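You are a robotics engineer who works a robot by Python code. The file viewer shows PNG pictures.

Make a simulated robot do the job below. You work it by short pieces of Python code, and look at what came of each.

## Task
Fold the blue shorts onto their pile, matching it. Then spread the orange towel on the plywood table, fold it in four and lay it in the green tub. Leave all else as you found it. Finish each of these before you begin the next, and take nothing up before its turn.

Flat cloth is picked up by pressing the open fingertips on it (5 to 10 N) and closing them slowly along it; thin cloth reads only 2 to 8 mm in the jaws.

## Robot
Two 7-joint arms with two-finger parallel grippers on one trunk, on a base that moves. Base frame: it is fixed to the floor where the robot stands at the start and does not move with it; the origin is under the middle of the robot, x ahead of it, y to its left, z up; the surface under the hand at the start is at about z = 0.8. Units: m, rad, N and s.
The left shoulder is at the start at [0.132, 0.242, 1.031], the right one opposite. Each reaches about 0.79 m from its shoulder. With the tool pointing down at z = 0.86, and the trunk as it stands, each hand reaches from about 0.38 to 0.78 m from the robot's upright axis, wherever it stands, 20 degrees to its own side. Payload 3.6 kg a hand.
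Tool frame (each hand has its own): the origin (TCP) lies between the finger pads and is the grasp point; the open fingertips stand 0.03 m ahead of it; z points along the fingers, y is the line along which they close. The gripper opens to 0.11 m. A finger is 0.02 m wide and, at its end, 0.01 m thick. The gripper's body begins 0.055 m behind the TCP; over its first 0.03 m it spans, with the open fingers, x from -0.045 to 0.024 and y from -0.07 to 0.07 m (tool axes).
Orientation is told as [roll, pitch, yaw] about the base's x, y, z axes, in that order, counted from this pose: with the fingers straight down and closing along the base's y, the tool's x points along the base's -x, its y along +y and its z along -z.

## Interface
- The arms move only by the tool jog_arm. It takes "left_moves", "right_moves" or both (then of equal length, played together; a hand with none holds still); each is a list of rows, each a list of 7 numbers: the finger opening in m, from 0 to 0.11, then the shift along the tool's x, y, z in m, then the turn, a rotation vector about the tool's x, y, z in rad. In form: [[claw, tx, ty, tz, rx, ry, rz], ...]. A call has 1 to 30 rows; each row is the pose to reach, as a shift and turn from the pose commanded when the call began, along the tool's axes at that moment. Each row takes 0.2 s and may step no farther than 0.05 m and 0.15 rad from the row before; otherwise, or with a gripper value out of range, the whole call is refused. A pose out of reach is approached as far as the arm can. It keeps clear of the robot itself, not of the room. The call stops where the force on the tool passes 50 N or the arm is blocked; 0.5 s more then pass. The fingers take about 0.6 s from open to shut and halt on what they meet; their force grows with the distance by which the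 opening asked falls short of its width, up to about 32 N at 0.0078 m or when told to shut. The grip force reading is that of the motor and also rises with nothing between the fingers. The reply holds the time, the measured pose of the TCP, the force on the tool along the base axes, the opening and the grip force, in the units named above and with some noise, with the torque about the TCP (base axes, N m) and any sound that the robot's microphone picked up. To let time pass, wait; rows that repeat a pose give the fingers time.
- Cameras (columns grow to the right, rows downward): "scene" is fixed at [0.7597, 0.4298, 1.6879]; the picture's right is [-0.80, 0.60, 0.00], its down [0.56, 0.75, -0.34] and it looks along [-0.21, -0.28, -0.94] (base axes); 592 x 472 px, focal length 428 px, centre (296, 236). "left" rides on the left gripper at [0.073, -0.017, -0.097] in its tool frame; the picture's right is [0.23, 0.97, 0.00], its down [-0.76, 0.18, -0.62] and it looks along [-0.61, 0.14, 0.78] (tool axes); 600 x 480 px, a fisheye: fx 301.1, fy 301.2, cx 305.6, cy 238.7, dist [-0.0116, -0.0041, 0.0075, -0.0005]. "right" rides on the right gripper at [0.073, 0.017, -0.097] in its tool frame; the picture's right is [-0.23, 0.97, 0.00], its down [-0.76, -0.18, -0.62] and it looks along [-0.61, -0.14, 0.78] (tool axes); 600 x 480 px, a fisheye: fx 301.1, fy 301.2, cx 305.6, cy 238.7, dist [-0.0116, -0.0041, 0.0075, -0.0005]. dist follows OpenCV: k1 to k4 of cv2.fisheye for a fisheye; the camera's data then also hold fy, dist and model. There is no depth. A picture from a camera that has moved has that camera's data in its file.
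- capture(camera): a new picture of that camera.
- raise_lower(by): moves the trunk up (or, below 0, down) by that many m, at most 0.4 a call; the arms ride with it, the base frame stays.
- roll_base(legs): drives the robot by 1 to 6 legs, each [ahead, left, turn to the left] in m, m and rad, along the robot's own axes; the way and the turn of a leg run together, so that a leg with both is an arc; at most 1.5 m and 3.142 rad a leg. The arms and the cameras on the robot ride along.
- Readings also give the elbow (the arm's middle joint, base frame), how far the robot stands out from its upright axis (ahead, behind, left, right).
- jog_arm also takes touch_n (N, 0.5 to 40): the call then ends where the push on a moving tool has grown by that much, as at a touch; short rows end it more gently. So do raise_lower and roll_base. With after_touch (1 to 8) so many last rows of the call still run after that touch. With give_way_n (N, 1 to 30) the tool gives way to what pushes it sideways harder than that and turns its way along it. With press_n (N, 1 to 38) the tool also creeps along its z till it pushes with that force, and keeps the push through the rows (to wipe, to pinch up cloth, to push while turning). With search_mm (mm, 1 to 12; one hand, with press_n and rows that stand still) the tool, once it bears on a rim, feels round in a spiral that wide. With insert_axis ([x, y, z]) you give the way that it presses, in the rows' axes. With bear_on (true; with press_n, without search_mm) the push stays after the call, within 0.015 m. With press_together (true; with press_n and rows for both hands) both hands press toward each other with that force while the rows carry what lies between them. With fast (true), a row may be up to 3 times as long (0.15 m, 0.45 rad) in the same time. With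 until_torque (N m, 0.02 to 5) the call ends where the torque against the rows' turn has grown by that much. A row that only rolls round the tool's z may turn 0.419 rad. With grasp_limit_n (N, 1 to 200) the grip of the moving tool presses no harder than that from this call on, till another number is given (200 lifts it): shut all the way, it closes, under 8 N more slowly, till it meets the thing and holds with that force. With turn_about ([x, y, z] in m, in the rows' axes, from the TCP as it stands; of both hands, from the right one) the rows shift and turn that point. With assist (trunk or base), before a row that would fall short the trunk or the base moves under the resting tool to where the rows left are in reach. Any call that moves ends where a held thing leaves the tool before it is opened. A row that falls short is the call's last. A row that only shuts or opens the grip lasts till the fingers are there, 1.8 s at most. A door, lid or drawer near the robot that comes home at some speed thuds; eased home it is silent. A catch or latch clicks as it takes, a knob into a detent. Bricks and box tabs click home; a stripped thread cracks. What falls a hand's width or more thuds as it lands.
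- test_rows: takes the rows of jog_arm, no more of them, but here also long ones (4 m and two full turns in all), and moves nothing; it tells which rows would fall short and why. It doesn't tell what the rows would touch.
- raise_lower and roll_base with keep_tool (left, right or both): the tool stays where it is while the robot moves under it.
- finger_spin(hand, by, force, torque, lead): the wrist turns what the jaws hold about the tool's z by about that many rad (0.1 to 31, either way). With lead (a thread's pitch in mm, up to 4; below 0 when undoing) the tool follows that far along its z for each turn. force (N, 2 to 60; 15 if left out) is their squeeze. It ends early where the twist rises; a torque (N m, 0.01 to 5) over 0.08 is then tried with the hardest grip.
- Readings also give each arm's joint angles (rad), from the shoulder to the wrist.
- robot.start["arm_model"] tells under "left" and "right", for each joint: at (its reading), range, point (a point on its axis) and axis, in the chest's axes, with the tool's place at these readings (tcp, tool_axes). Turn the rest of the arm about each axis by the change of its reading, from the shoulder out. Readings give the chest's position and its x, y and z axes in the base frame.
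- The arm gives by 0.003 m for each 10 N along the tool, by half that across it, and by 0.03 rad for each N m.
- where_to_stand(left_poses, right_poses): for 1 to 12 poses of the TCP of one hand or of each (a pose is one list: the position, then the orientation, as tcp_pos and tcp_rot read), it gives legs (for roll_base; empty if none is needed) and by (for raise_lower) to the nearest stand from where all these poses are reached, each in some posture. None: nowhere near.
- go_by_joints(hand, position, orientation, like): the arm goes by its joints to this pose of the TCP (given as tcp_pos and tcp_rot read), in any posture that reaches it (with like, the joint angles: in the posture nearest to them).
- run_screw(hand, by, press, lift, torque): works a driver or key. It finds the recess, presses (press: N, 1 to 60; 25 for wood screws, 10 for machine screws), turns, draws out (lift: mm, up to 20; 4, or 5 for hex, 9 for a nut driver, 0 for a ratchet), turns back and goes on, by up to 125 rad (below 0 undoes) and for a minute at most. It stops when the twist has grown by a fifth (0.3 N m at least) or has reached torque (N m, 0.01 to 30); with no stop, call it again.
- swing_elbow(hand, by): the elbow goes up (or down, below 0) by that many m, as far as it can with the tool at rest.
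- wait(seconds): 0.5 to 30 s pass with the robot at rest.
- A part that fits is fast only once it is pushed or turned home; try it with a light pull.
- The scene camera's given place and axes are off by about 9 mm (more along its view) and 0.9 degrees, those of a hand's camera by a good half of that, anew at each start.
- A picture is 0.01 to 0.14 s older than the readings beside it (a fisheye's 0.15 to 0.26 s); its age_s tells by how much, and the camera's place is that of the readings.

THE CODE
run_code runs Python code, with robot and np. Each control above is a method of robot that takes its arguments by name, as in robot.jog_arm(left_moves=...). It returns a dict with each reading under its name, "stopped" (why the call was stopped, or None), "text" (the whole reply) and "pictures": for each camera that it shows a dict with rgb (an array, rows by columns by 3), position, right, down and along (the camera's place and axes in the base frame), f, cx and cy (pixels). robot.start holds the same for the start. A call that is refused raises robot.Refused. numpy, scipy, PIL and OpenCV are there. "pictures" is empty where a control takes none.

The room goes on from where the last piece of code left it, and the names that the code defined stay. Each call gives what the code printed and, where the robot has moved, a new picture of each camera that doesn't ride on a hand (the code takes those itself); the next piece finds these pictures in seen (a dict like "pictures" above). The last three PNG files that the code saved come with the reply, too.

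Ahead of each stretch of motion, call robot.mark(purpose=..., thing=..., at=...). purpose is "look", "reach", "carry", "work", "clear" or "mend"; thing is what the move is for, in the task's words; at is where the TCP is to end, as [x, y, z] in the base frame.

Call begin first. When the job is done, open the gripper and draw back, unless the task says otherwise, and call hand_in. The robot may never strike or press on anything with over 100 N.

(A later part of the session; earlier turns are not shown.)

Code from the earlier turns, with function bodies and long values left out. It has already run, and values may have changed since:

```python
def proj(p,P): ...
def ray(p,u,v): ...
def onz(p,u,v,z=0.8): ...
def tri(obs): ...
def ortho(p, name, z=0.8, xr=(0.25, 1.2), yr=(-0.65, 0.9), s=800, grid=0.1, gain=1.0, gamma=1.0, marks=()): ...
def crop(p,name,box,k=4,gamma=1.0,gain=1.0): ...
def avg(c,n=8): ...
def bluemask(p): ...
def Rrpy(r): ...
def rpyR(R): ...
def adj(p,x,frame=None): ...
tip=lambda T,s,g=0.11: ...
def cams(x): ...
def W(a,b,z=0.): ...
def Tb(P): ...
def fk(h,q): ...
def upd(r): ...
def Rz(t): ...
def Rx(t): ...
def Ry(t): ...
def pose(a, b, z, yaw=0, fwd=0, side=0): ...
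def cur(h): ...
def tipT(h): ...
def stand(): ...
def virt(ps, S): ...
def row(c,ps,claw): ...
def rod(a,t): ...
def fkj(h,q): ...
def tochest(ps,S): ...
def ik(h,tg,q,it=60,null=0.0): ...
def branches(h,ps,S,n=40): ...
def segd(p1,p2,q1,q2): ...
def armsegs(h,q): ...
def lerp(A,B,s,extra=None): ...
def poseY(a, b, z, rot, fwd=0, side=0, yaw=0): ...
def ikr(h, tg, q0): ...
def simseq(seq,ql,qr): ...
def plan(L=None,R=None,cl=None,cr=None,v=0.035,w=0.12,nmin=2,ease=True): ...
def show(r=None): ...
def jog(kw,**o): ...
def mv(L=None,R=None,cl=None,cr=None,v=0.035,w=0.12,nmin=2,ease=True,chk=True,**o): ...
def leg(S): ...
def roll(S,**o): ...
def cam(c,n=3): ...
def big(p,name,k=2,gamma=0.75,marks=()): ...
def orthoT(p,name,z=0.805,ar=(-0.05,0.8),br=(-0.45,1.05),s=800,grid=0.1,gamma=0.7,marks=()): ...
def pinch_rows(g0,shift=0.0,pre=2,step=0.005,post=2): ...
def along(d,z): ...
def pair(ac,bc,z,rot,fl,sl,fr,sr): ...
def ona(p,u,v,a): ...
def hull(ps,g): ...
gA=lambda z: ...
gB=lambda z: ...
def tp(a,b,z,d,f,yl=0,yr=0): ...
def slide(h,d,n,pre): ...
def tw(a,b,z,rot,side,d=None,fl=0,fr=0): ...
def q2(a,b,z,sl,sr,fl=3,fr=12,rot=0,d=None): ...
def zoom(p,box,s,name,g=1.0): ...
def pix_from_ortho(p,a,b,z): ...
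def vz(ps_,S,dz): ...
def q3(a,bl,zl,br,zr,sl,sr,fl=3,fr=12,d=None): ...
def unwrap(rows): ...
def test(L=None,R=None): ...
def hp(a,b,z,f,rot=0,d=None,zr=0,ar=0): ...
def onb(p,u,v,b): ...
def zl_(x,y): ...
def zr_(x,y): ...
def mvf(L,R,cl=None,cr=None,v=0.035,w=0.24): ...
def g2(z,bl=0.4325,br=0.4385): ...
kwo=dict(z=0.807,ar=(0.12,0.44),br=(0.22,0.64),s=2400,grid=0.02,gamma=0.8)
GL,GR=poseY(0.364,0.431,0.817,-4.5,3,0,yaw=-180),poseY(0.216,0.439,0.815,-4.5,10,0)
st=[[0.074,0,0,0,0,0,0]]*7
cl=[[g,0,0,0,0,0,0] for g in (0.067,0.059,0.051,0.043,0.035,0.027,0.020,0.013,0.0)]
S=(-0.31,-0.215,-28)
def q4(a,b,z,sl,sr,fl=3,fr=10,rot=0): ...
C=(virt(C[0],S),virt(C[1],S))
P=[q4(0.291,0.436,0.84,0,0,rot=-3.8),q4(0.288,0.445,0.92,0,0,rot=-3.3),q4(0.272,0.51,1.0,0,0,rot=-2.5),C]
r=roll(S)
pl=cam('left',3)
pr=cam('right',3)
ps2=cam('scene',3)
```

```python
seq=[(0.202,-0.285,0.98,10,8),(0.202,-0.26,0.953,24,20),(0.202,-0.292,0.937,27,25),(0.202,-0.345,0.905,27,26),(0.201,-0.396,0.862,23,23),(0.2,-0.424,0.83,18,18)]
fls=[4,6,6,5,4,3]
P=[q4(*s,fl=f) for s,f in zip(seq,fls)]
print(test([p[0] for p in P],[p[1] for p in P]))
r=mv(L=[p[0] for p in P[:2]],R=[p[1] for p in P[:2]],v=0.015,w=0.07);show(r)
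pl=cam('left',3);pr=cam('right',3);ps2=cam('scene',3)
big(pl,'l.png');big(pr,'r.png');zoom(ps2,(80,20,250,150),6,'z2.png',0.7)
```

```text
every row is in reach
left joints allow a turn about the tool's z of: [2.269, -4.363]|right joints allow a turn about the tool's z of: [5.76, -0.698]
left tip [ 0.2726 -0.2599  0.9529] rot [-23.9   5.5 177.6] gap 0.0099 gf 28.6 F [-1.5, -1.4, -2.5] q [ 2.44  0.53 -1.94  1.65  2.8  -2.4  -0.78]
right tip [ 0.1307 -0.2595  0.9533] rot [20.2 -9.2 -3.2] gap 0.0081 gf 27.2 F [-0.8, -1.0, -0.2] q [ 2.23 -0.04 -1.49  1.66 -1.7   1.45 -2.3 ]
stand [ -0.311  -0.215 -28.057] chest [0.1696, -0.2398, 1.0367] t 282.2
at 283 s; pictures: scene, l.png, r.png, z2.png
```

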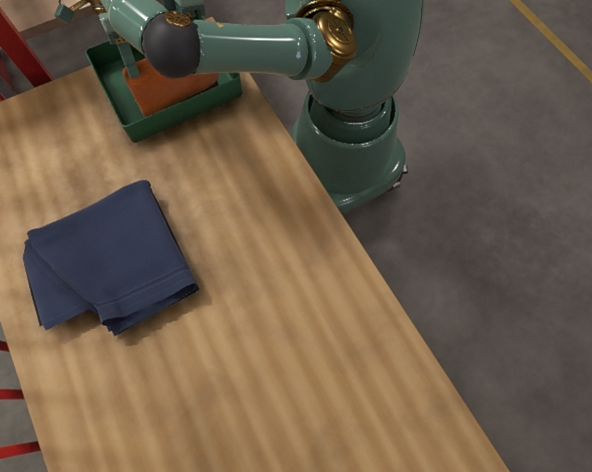

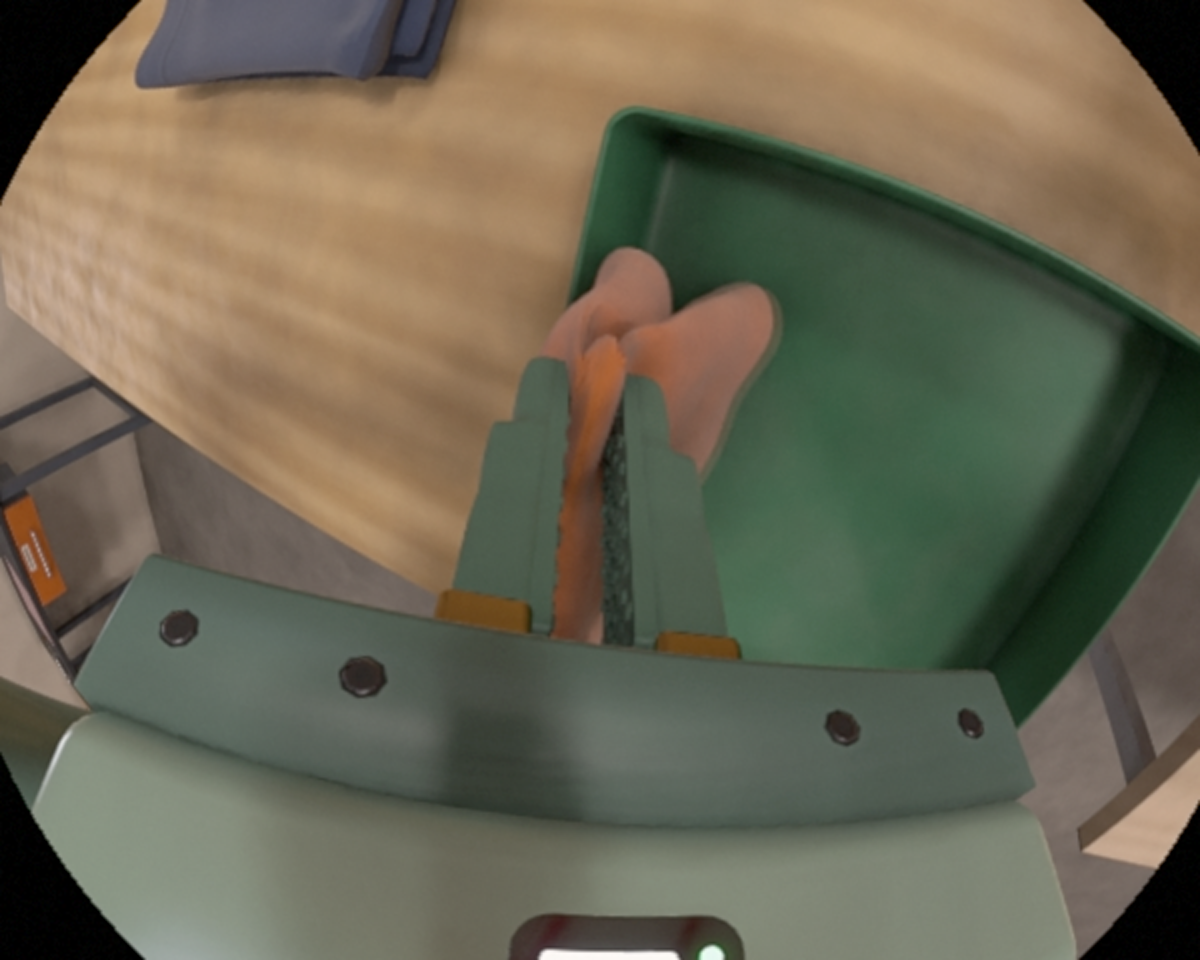

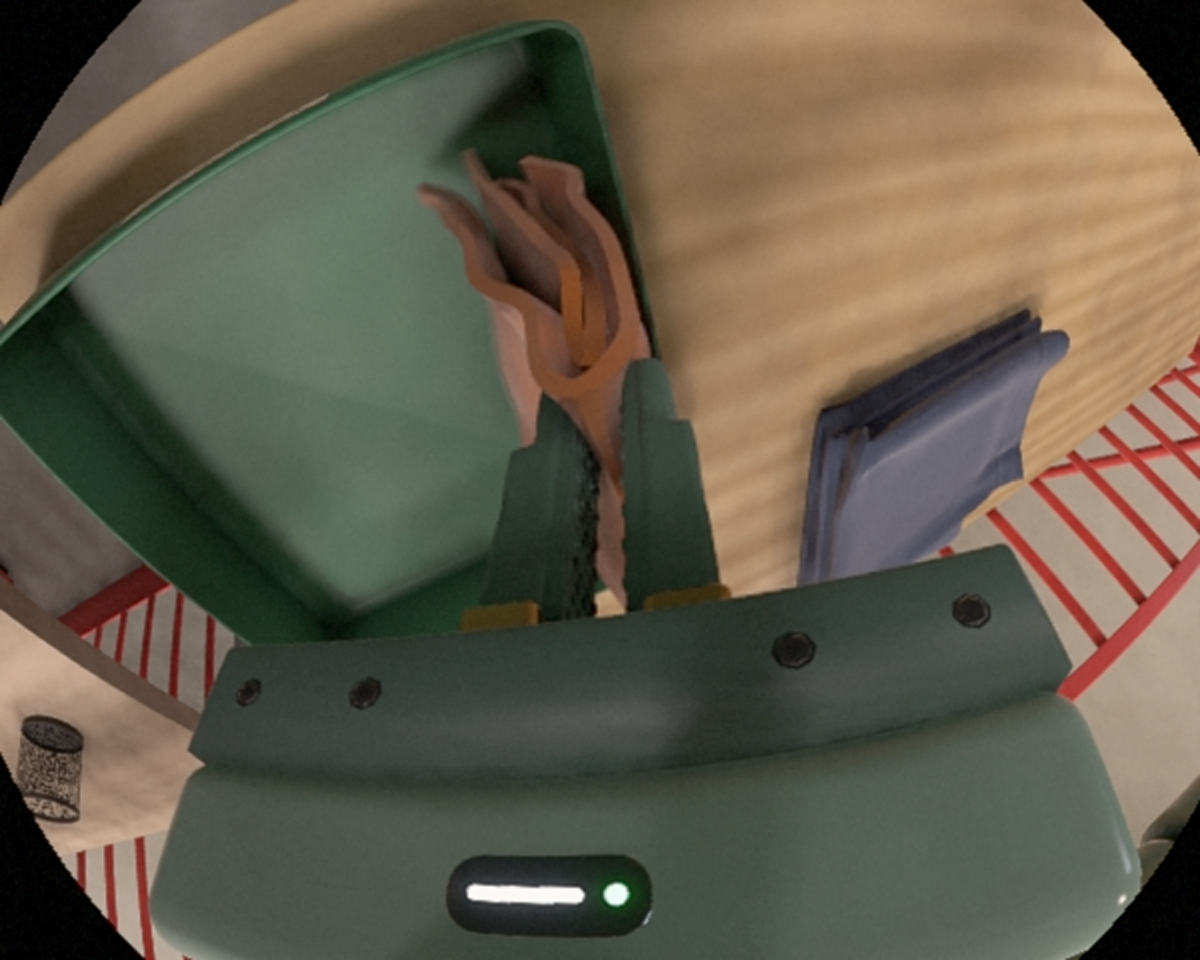

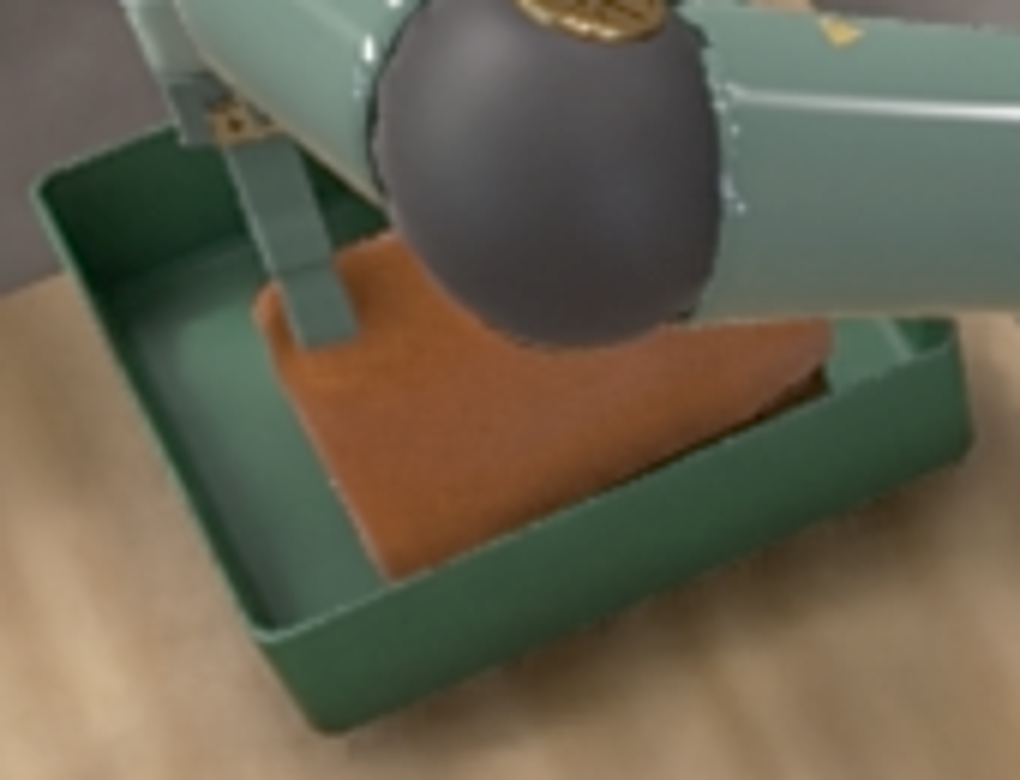

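```python
seq=[(0.202,-0.265,0.941,25,23),(0.202,-0.302,0.931,27,26),(0.202,-0.352,0.902,27,26),(0.201,-0.398,0.861,23,23),(0.2,-0.425,0.83,18,18)]
fls=[6,6,5,4,3]
P=[q4(*s,fl=f) for s,f in zip(seq,fls)]
r=mv(L=[p[0] for p in P],R=[p[1] for p in P],v=0.017,w=0.07);show(r)
pl=cam('left',4);pr=cam('right',4);ps2=cam('scene',6)
big(pl,'l.png');big(pr,'r.png');zoom(ps2,(80,10,250,150),6,'z2.png',0.7)
```

```text
left joints allow a turn about the tool's z of: [2.443, -4.363]|right joints allow a turn about the tool's z of: [6.109, -0.524]
left tip [ 0.2711 -0.4237  0.8299] rot [-18.4   2.8 178.8] gap 0.0099 gf 28.5 F [-1.4, -1.2, -2.2] q [ 2.02  0.09 -1.79  1.07  2.47 -2.2  -0.94]
right tip [ 0.1288 -0.4244  0.8295] rot [18.4 -9.8 -3.2] gap 0.0081 gf 27.2 F [-1.1, -1.1, 0.7] q [ 2.01  0.4  -1.69  1.9  -1.84  1.31 -2.48]
stand [ -0.311  -0.215 -28.057] chest [0.1696, -0.24, 1.0367] t 286.8
at 287 s; pictures: scene, l.png, r.png, z2.png
```

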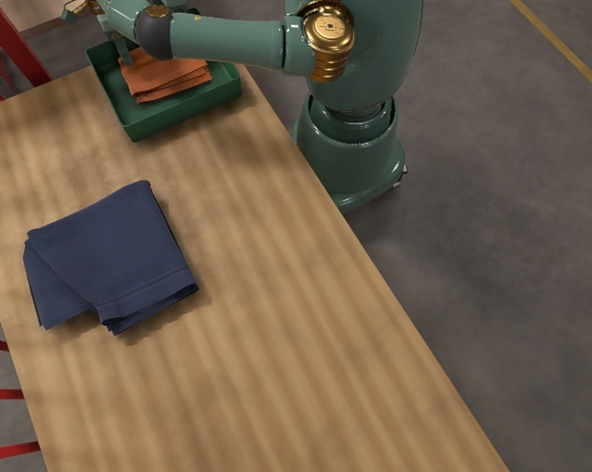

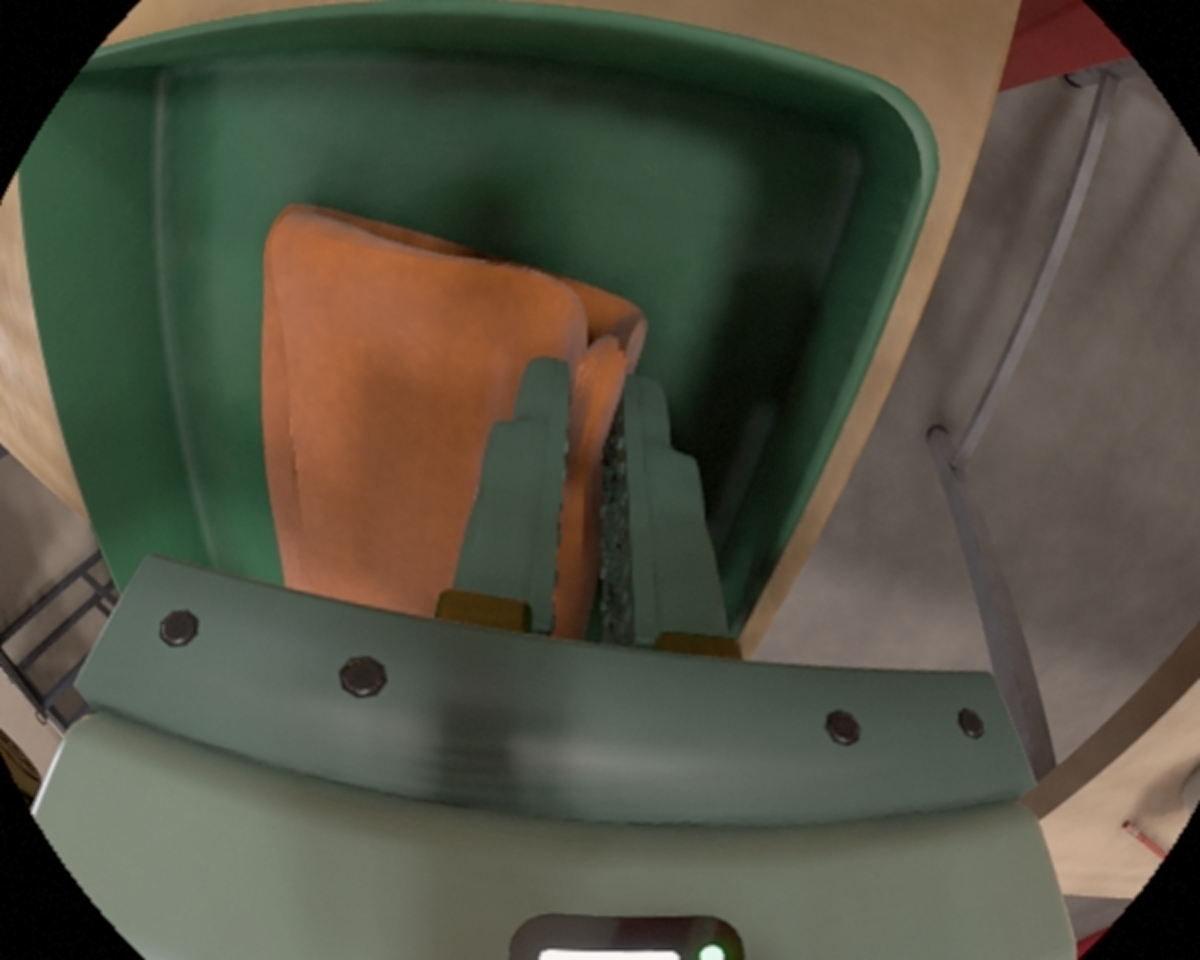

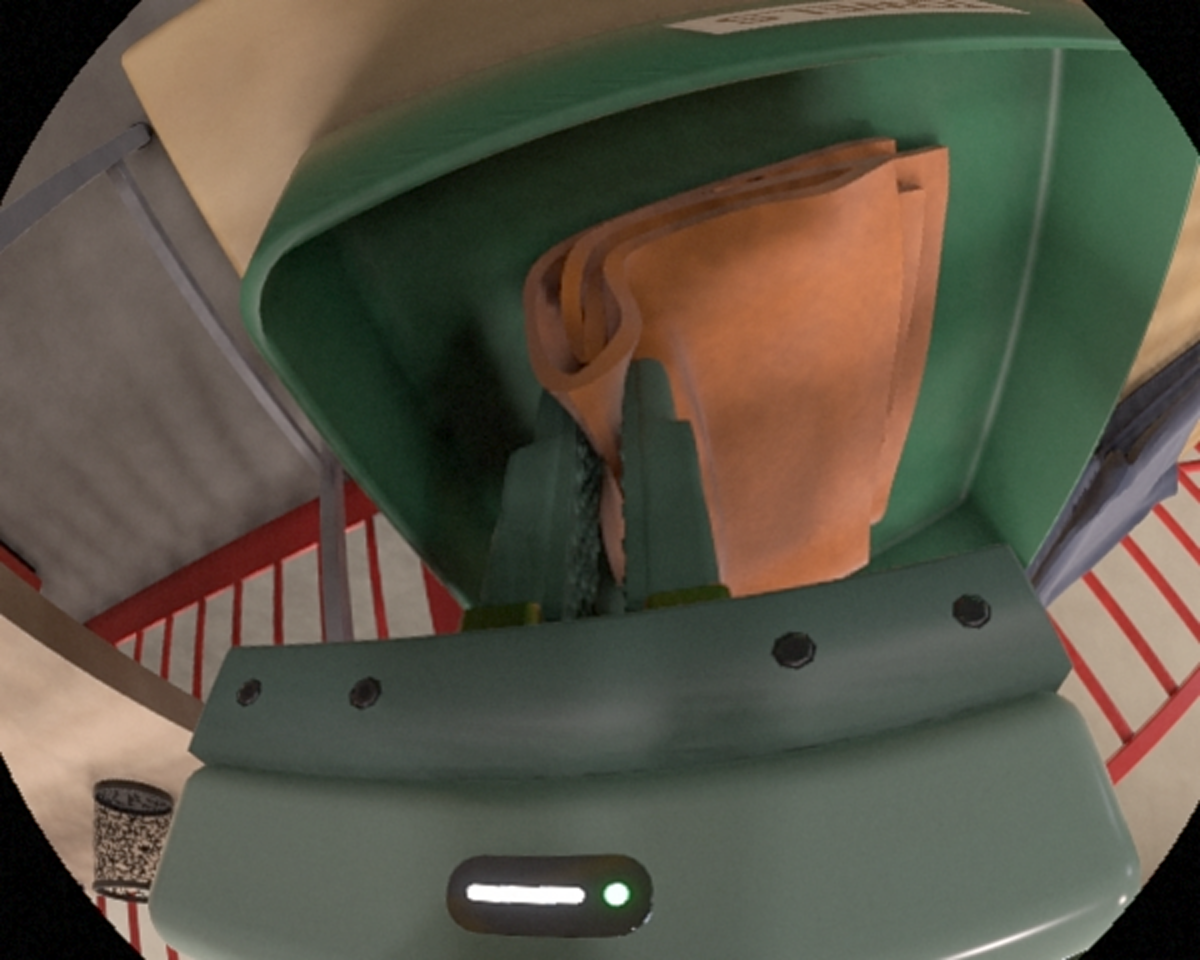

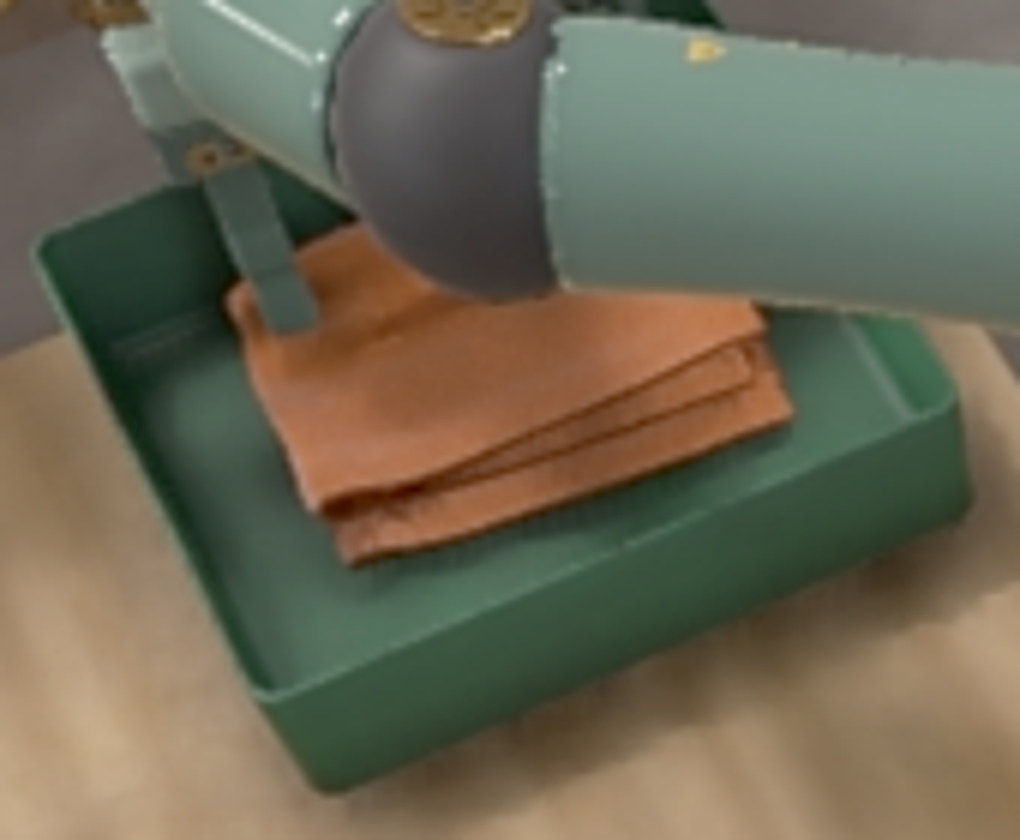

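```python
for nm,o in (('top',[(pr,893/2,162/2),(ps2,80+766/6,10+325/6)]),('second',[(pr,924/2,188/2),(ps2,80+752/6,10+383/6)]),('third',[(pr,947/2,149/2),(ps2,80+792/6,10+415/6)])):
    X,e=tri(o);print(nm,Tb(X).round(3),e)
print('bottom',Tb(onz(pr,893/2,141/2,0.806)).round(3))
Lw=[q4(0.2,-0.421,0.833,18,18)[0],q4(0.2,-0.432,0.89,14,14)[0],poseY(0.27,-0.40,0.97,0,3,3,yaw=-180),poseY(0.25,-0.33,1.04,0,3,0,yaw=-180)]
Rw=[q4(0.2,-0.421,0.833,18,18)[1],q4(0.2,-0.432,0.89,14,14)[1],poseY(0.115,-0.44,0.97,0,8,5),poseY(0.09,-0.46,1.04,0,8,0)]
print(test(Lw,Rw))
robot.mark(purpose='clear',thing='orange towel',at=[float(x) for x in Lw[2][0]])
r=mv(L=Lw[:1],R=Rw[:1],cl=0.026,cr=0.026,v=0.01,nmin=3,ease=False)
r=mv(L=Lw[1:3],R=Rw[1:3],cl=[0.032,0.05],cr=[0.032,0.05],v=0.022,w=0.1);show(r)
pl=cam('left',4);pr=cam('right',4);ps2=cam('scene',6)
big(pl,'l.png');big(pr,'r.png');zoom(ps2,(80,10,250,150),6,'z2.png',0.7)
```

```text
top [ 0.091 -0.331  0.825] [array([ 0.6, -3.2]), array([-0.7, -0. ])]
second [ 0.107 -0.311  0.818] [array([ 0.2, -1.1]), array([-0.3, -0. ])]
third [ 0.098 -0.294  0.811] [array([ 0.3, -1.6]), array([-0.4,  0. ])]
bottom [ 0.095 -0.314  0.806]
every row is in reach
left joints allow a turn about the tool's z of: [2.443, -4.363]|right joints allow a turn about the tool's z of: [6.109, -0.524]
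left joints allow a turn about the tool's z of: [2.618, -4.363]|right joints allow a turn about the tool's z of: [6.283, -0.175]
left tip [ 0.2695 -0.3996  0.9695] rot [ -3.1   3.1 179.5] gap 0.0505 gf 0.2 F [-1.0, -1.5, -2.8] q [ 2.26  0.34 -1.63  1.33  2.61 -2.2  -0.89]
right tip [ 0.1155 -0.4396  0.9703] rot [ 4.7 -7.8 -0.8] gap 0.0499 gf 0.1 F [-0.9, -1.3, 0.3] q [ 2.39  0.31 -1.64  1.78 -1.67  1.7  -2.69]
stand [ -0.311  -0.215 -28.057] chest [0.1696, -0.2402, 1.0366] t 290.2
at 290 s; pictures: scene, l.png, r.png, z2.png
```

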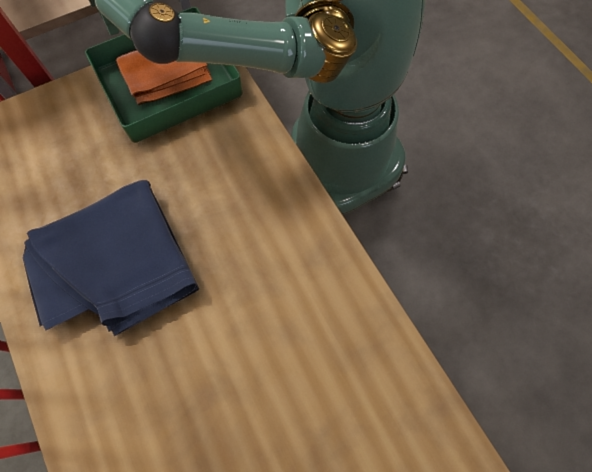

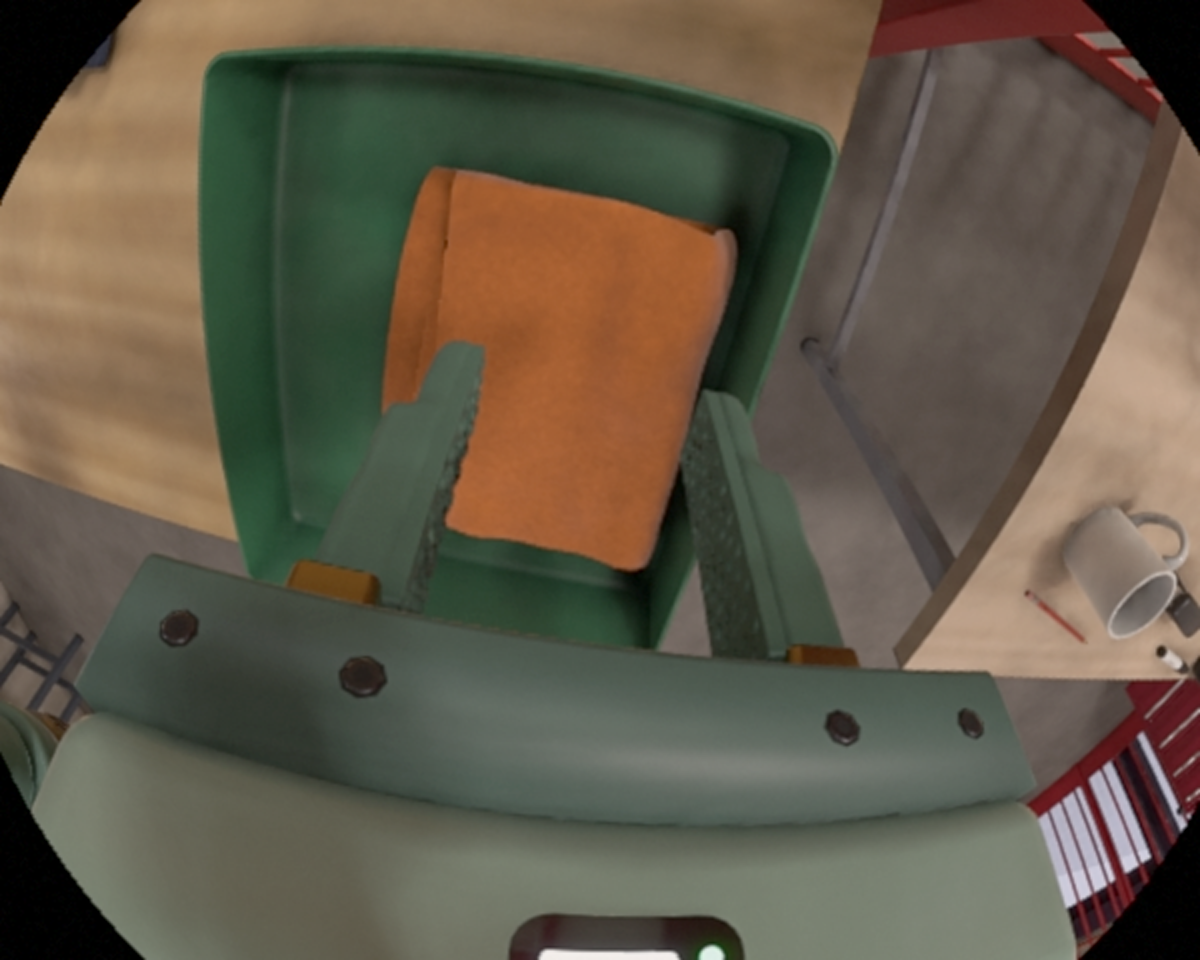

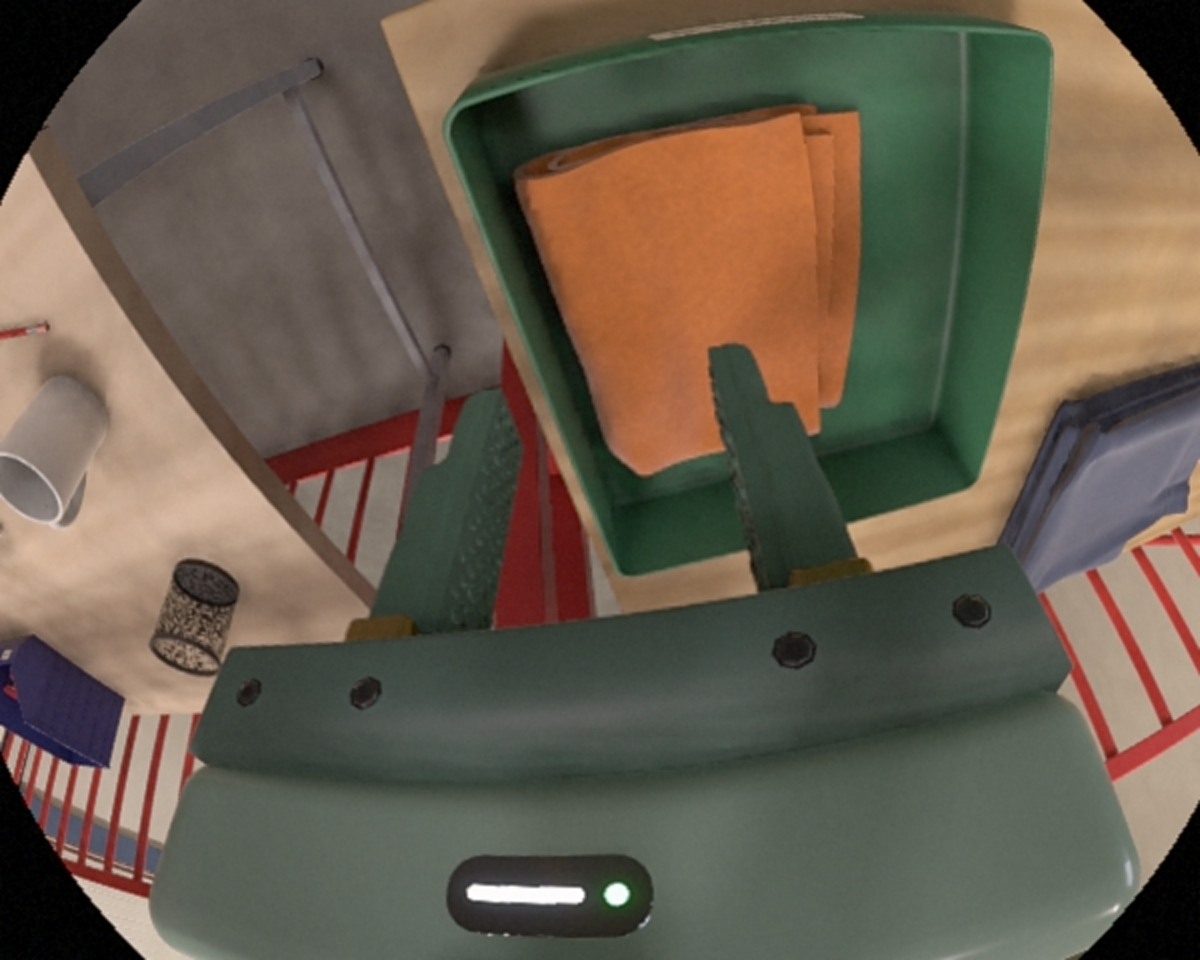

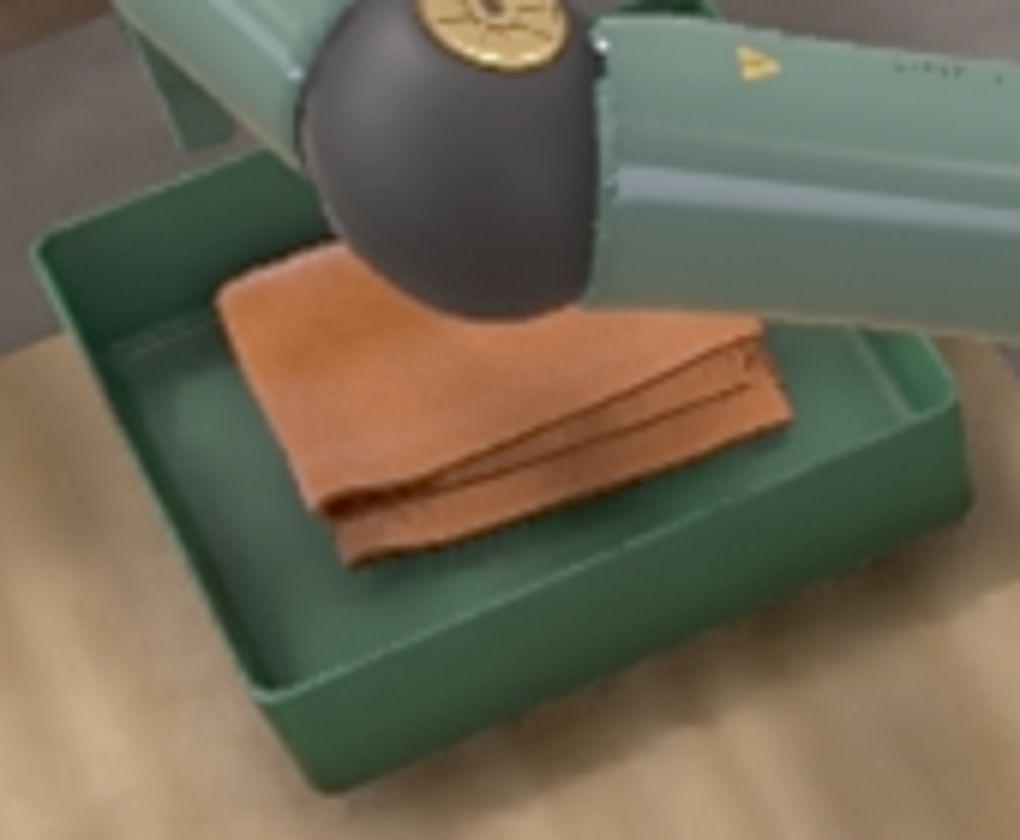

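```python
pl=cam('left',6);pr=cam('right',6);ps2=cam('scene',10)
for nm,o in (('top',[(pr,800/2,114/2),(ps2,80+762/6,10+330/6)]),('second',[(pr,833/2,134/2),(ps2,80+750/6,10+383/6)]),('third',[(pr,858/2,112/2),(ps2,80+792/6,10+417/6)]),
             ('far top',[(pl,456/2,171/2),(ps2,80+322/6,10+508/6)]),('far bottom',[(pl,433/2,170/2),(ps2,80+347/6,10+562/6)]),('fold far',[(pl,728/2,232/2),(pr,640/2,472/2),(ps2,80+218/6,10+295/6)]),('fold near',[(pl,640/2,570/2),(pr,517/2,178/2)])):
    X,e=tri(o);print(nm,Tb(X).round(3),e)
print('bottom',Tb(onz(pr,817/2,106/2,0.807)).round(3))
zoom(pr,(240,35,450,130),6,'z1.png',0.7)
orthoT(pr,'o1.png',z=0.815,ar=(0.04,0.36),br=(-0.5,-0.2),s=2800,grid=0.02,gamma=0.7)
from PIL import Image
a=np.clip(robot.start['pictures']['scene']['rgb'],0,255).astype(np.uint8);b=np.clip(ps2['rgb'],0,255).astype(np.uint8)
im=np.hstack([a[:360,:300],b[:360,:300]]);Image.fromarray(im).resize((1200,720),Image.BICUBIC).save('cmp.png')
```

```text
top [ 0.093 -0.33   0.824] [array([ 0.2, -1.3]), array([-0.5,  0. ])]
second [ 0.107 -0.311  0.818] [array([ 0.1, -0.6]), array([-0.2, -0. ])]
third [ 0.099 -0.293  0.811] [array([ 0.2, -1.2]), array([-0.5,  0. ])]
far top [ 0.294 -0.325  0.83 ] [array([-0.4,  6.4]), array([-2. ,  1.3])]
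far bottom [ 0.293 -0.31   0.815] [array([-0.2,  3.8]), array([-1.3,  0.8])]
fold far [ 0.291 -0.448  0.829] [array([-2.3,  6.6]), array([-1.5,  1.4]), array([-1.6,  1.8])]
fold near [ 0.094 -0.46   0.829] [array([0.6, 0.1]), array([ 0.8, -0.3])]
bottom [ 0.095 -0.314  0.807]
at 290 s; pictures: z1.png, o1.png, cmp.png
```

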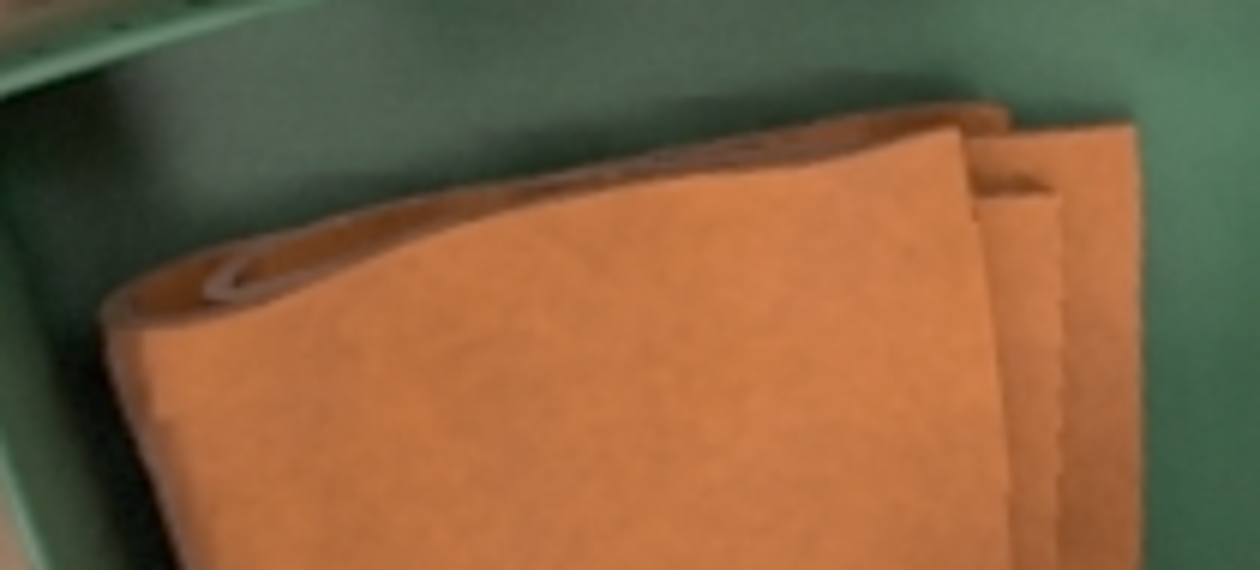

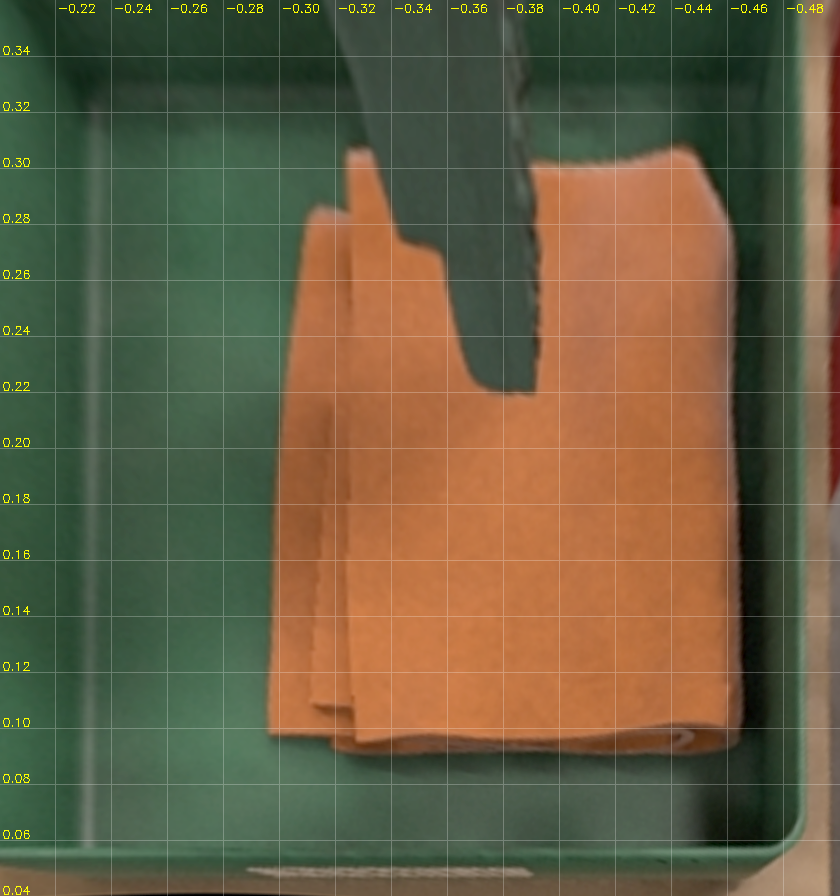

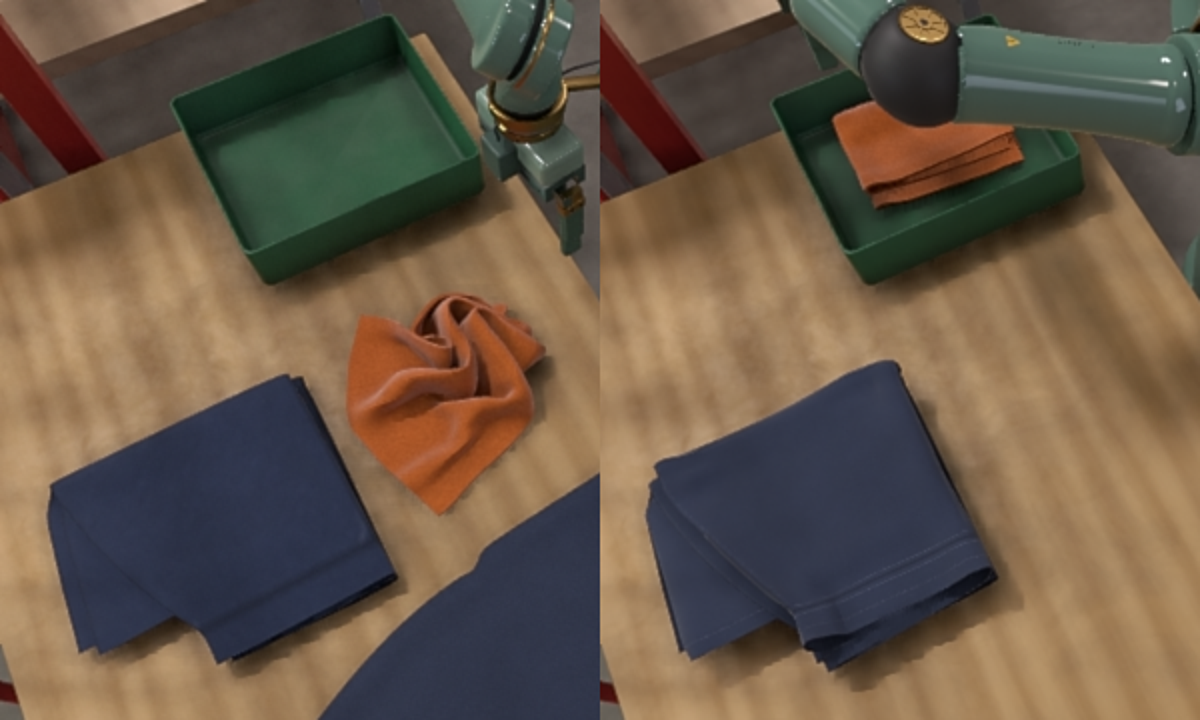

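```python
Lf,Rf=poseY(0.23,-0.33,1.05,0,3,0,yaw=-180),poseY(0.07,-0.48,1.05,0,8,0)
robot.mark(purpose='clear',thing='orange towel',at=[float(x) for x in Lf[0]])
r=mv(L=[Lf],R=[Rf],cl=0.09,cr=0.09,v=0.03);show(r)
big(cam('left',3),'l.png');big(cam('right',3),'r.png')
```

```text
left joints allow a turn about the tool's z of: [2.269, -4.014]|right joints allow a turn about the tool's z of: [5.934, 0.0]
left tip [ 0.2286 -0.3301  1.0501] rot [   0.     3.2 -179.7] gap 0.0899 gf 0.1 F [-1.0, -1.7, -2.4] q [ 2.5   0.55 -1.65  1.58  2.86 -2.26 -0.77]
right tip [ 0.0694 -0.48    1.0501] rot [ 0.5 -8.   0.2] gap 0.0905 gf 0.1 F [-1.0, -1.6, 0.2] q [ 2.6   0.43 -1.62  1.8  -1.61  1.92 -2.87]
stand [ -0.311  -0.215 -28.057] chest [0.1694, -0.2402, 1.0367] t 291.9
at 292 s; pictures: scene, l.png, r.png
```

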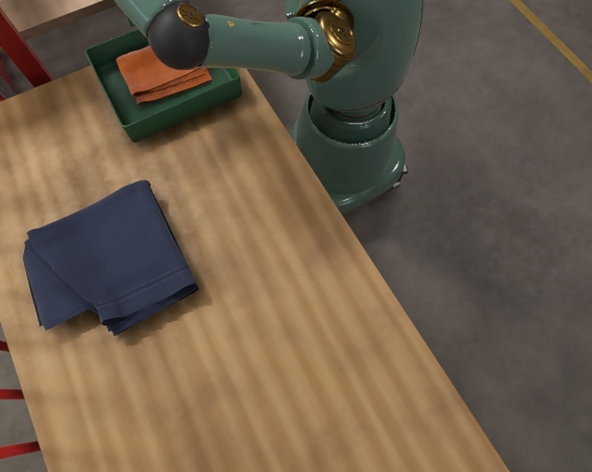

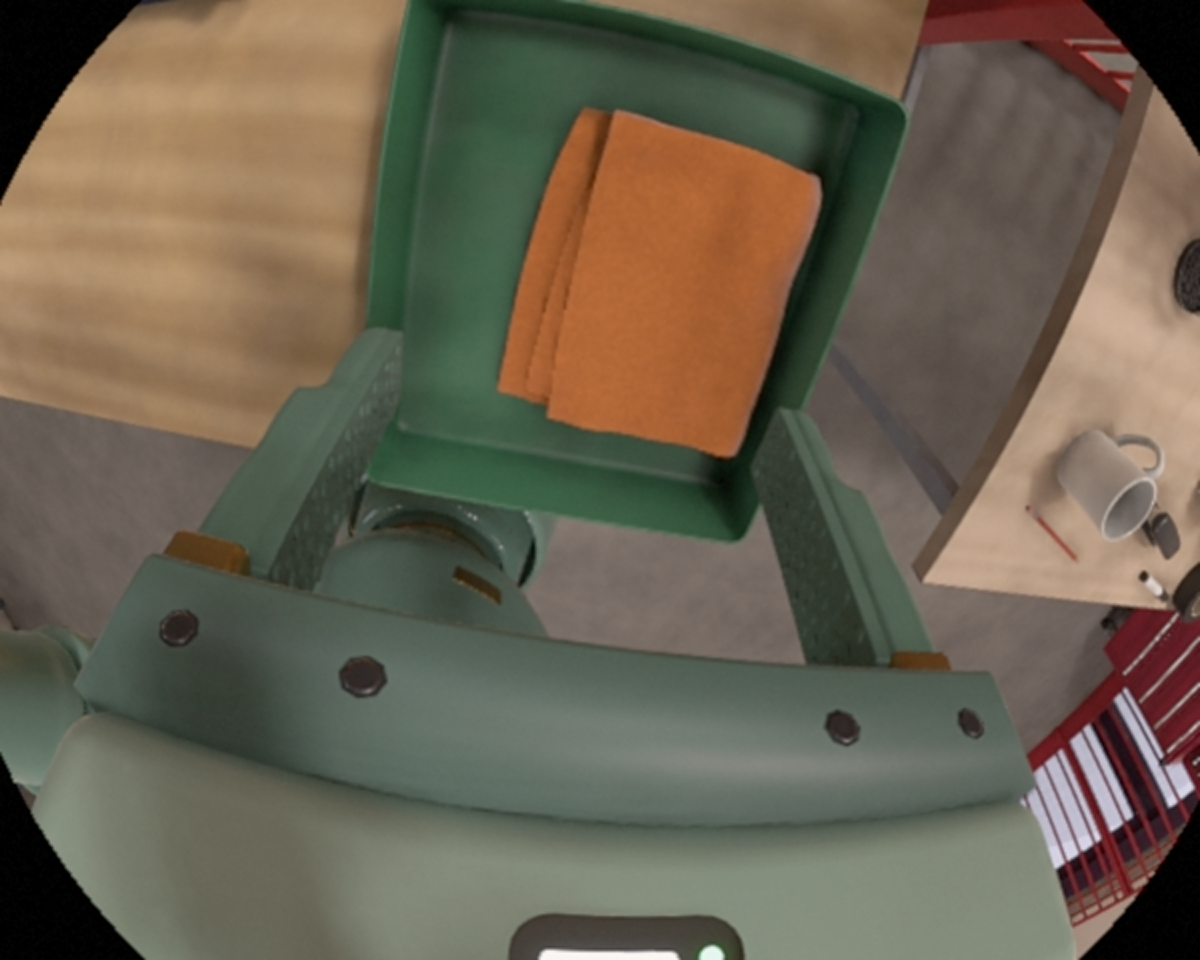

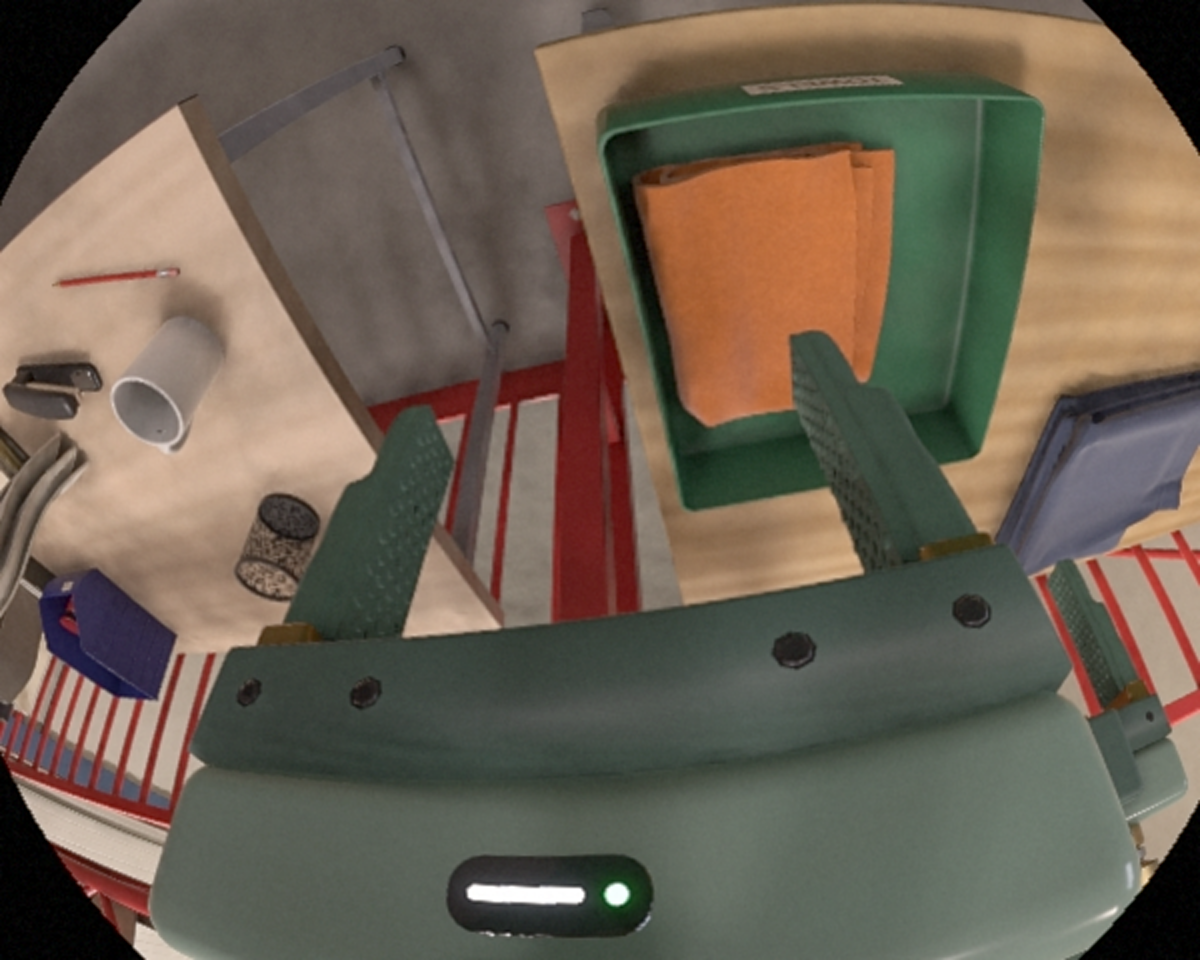

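Request:
hand_in()

```text
Handed in.
```

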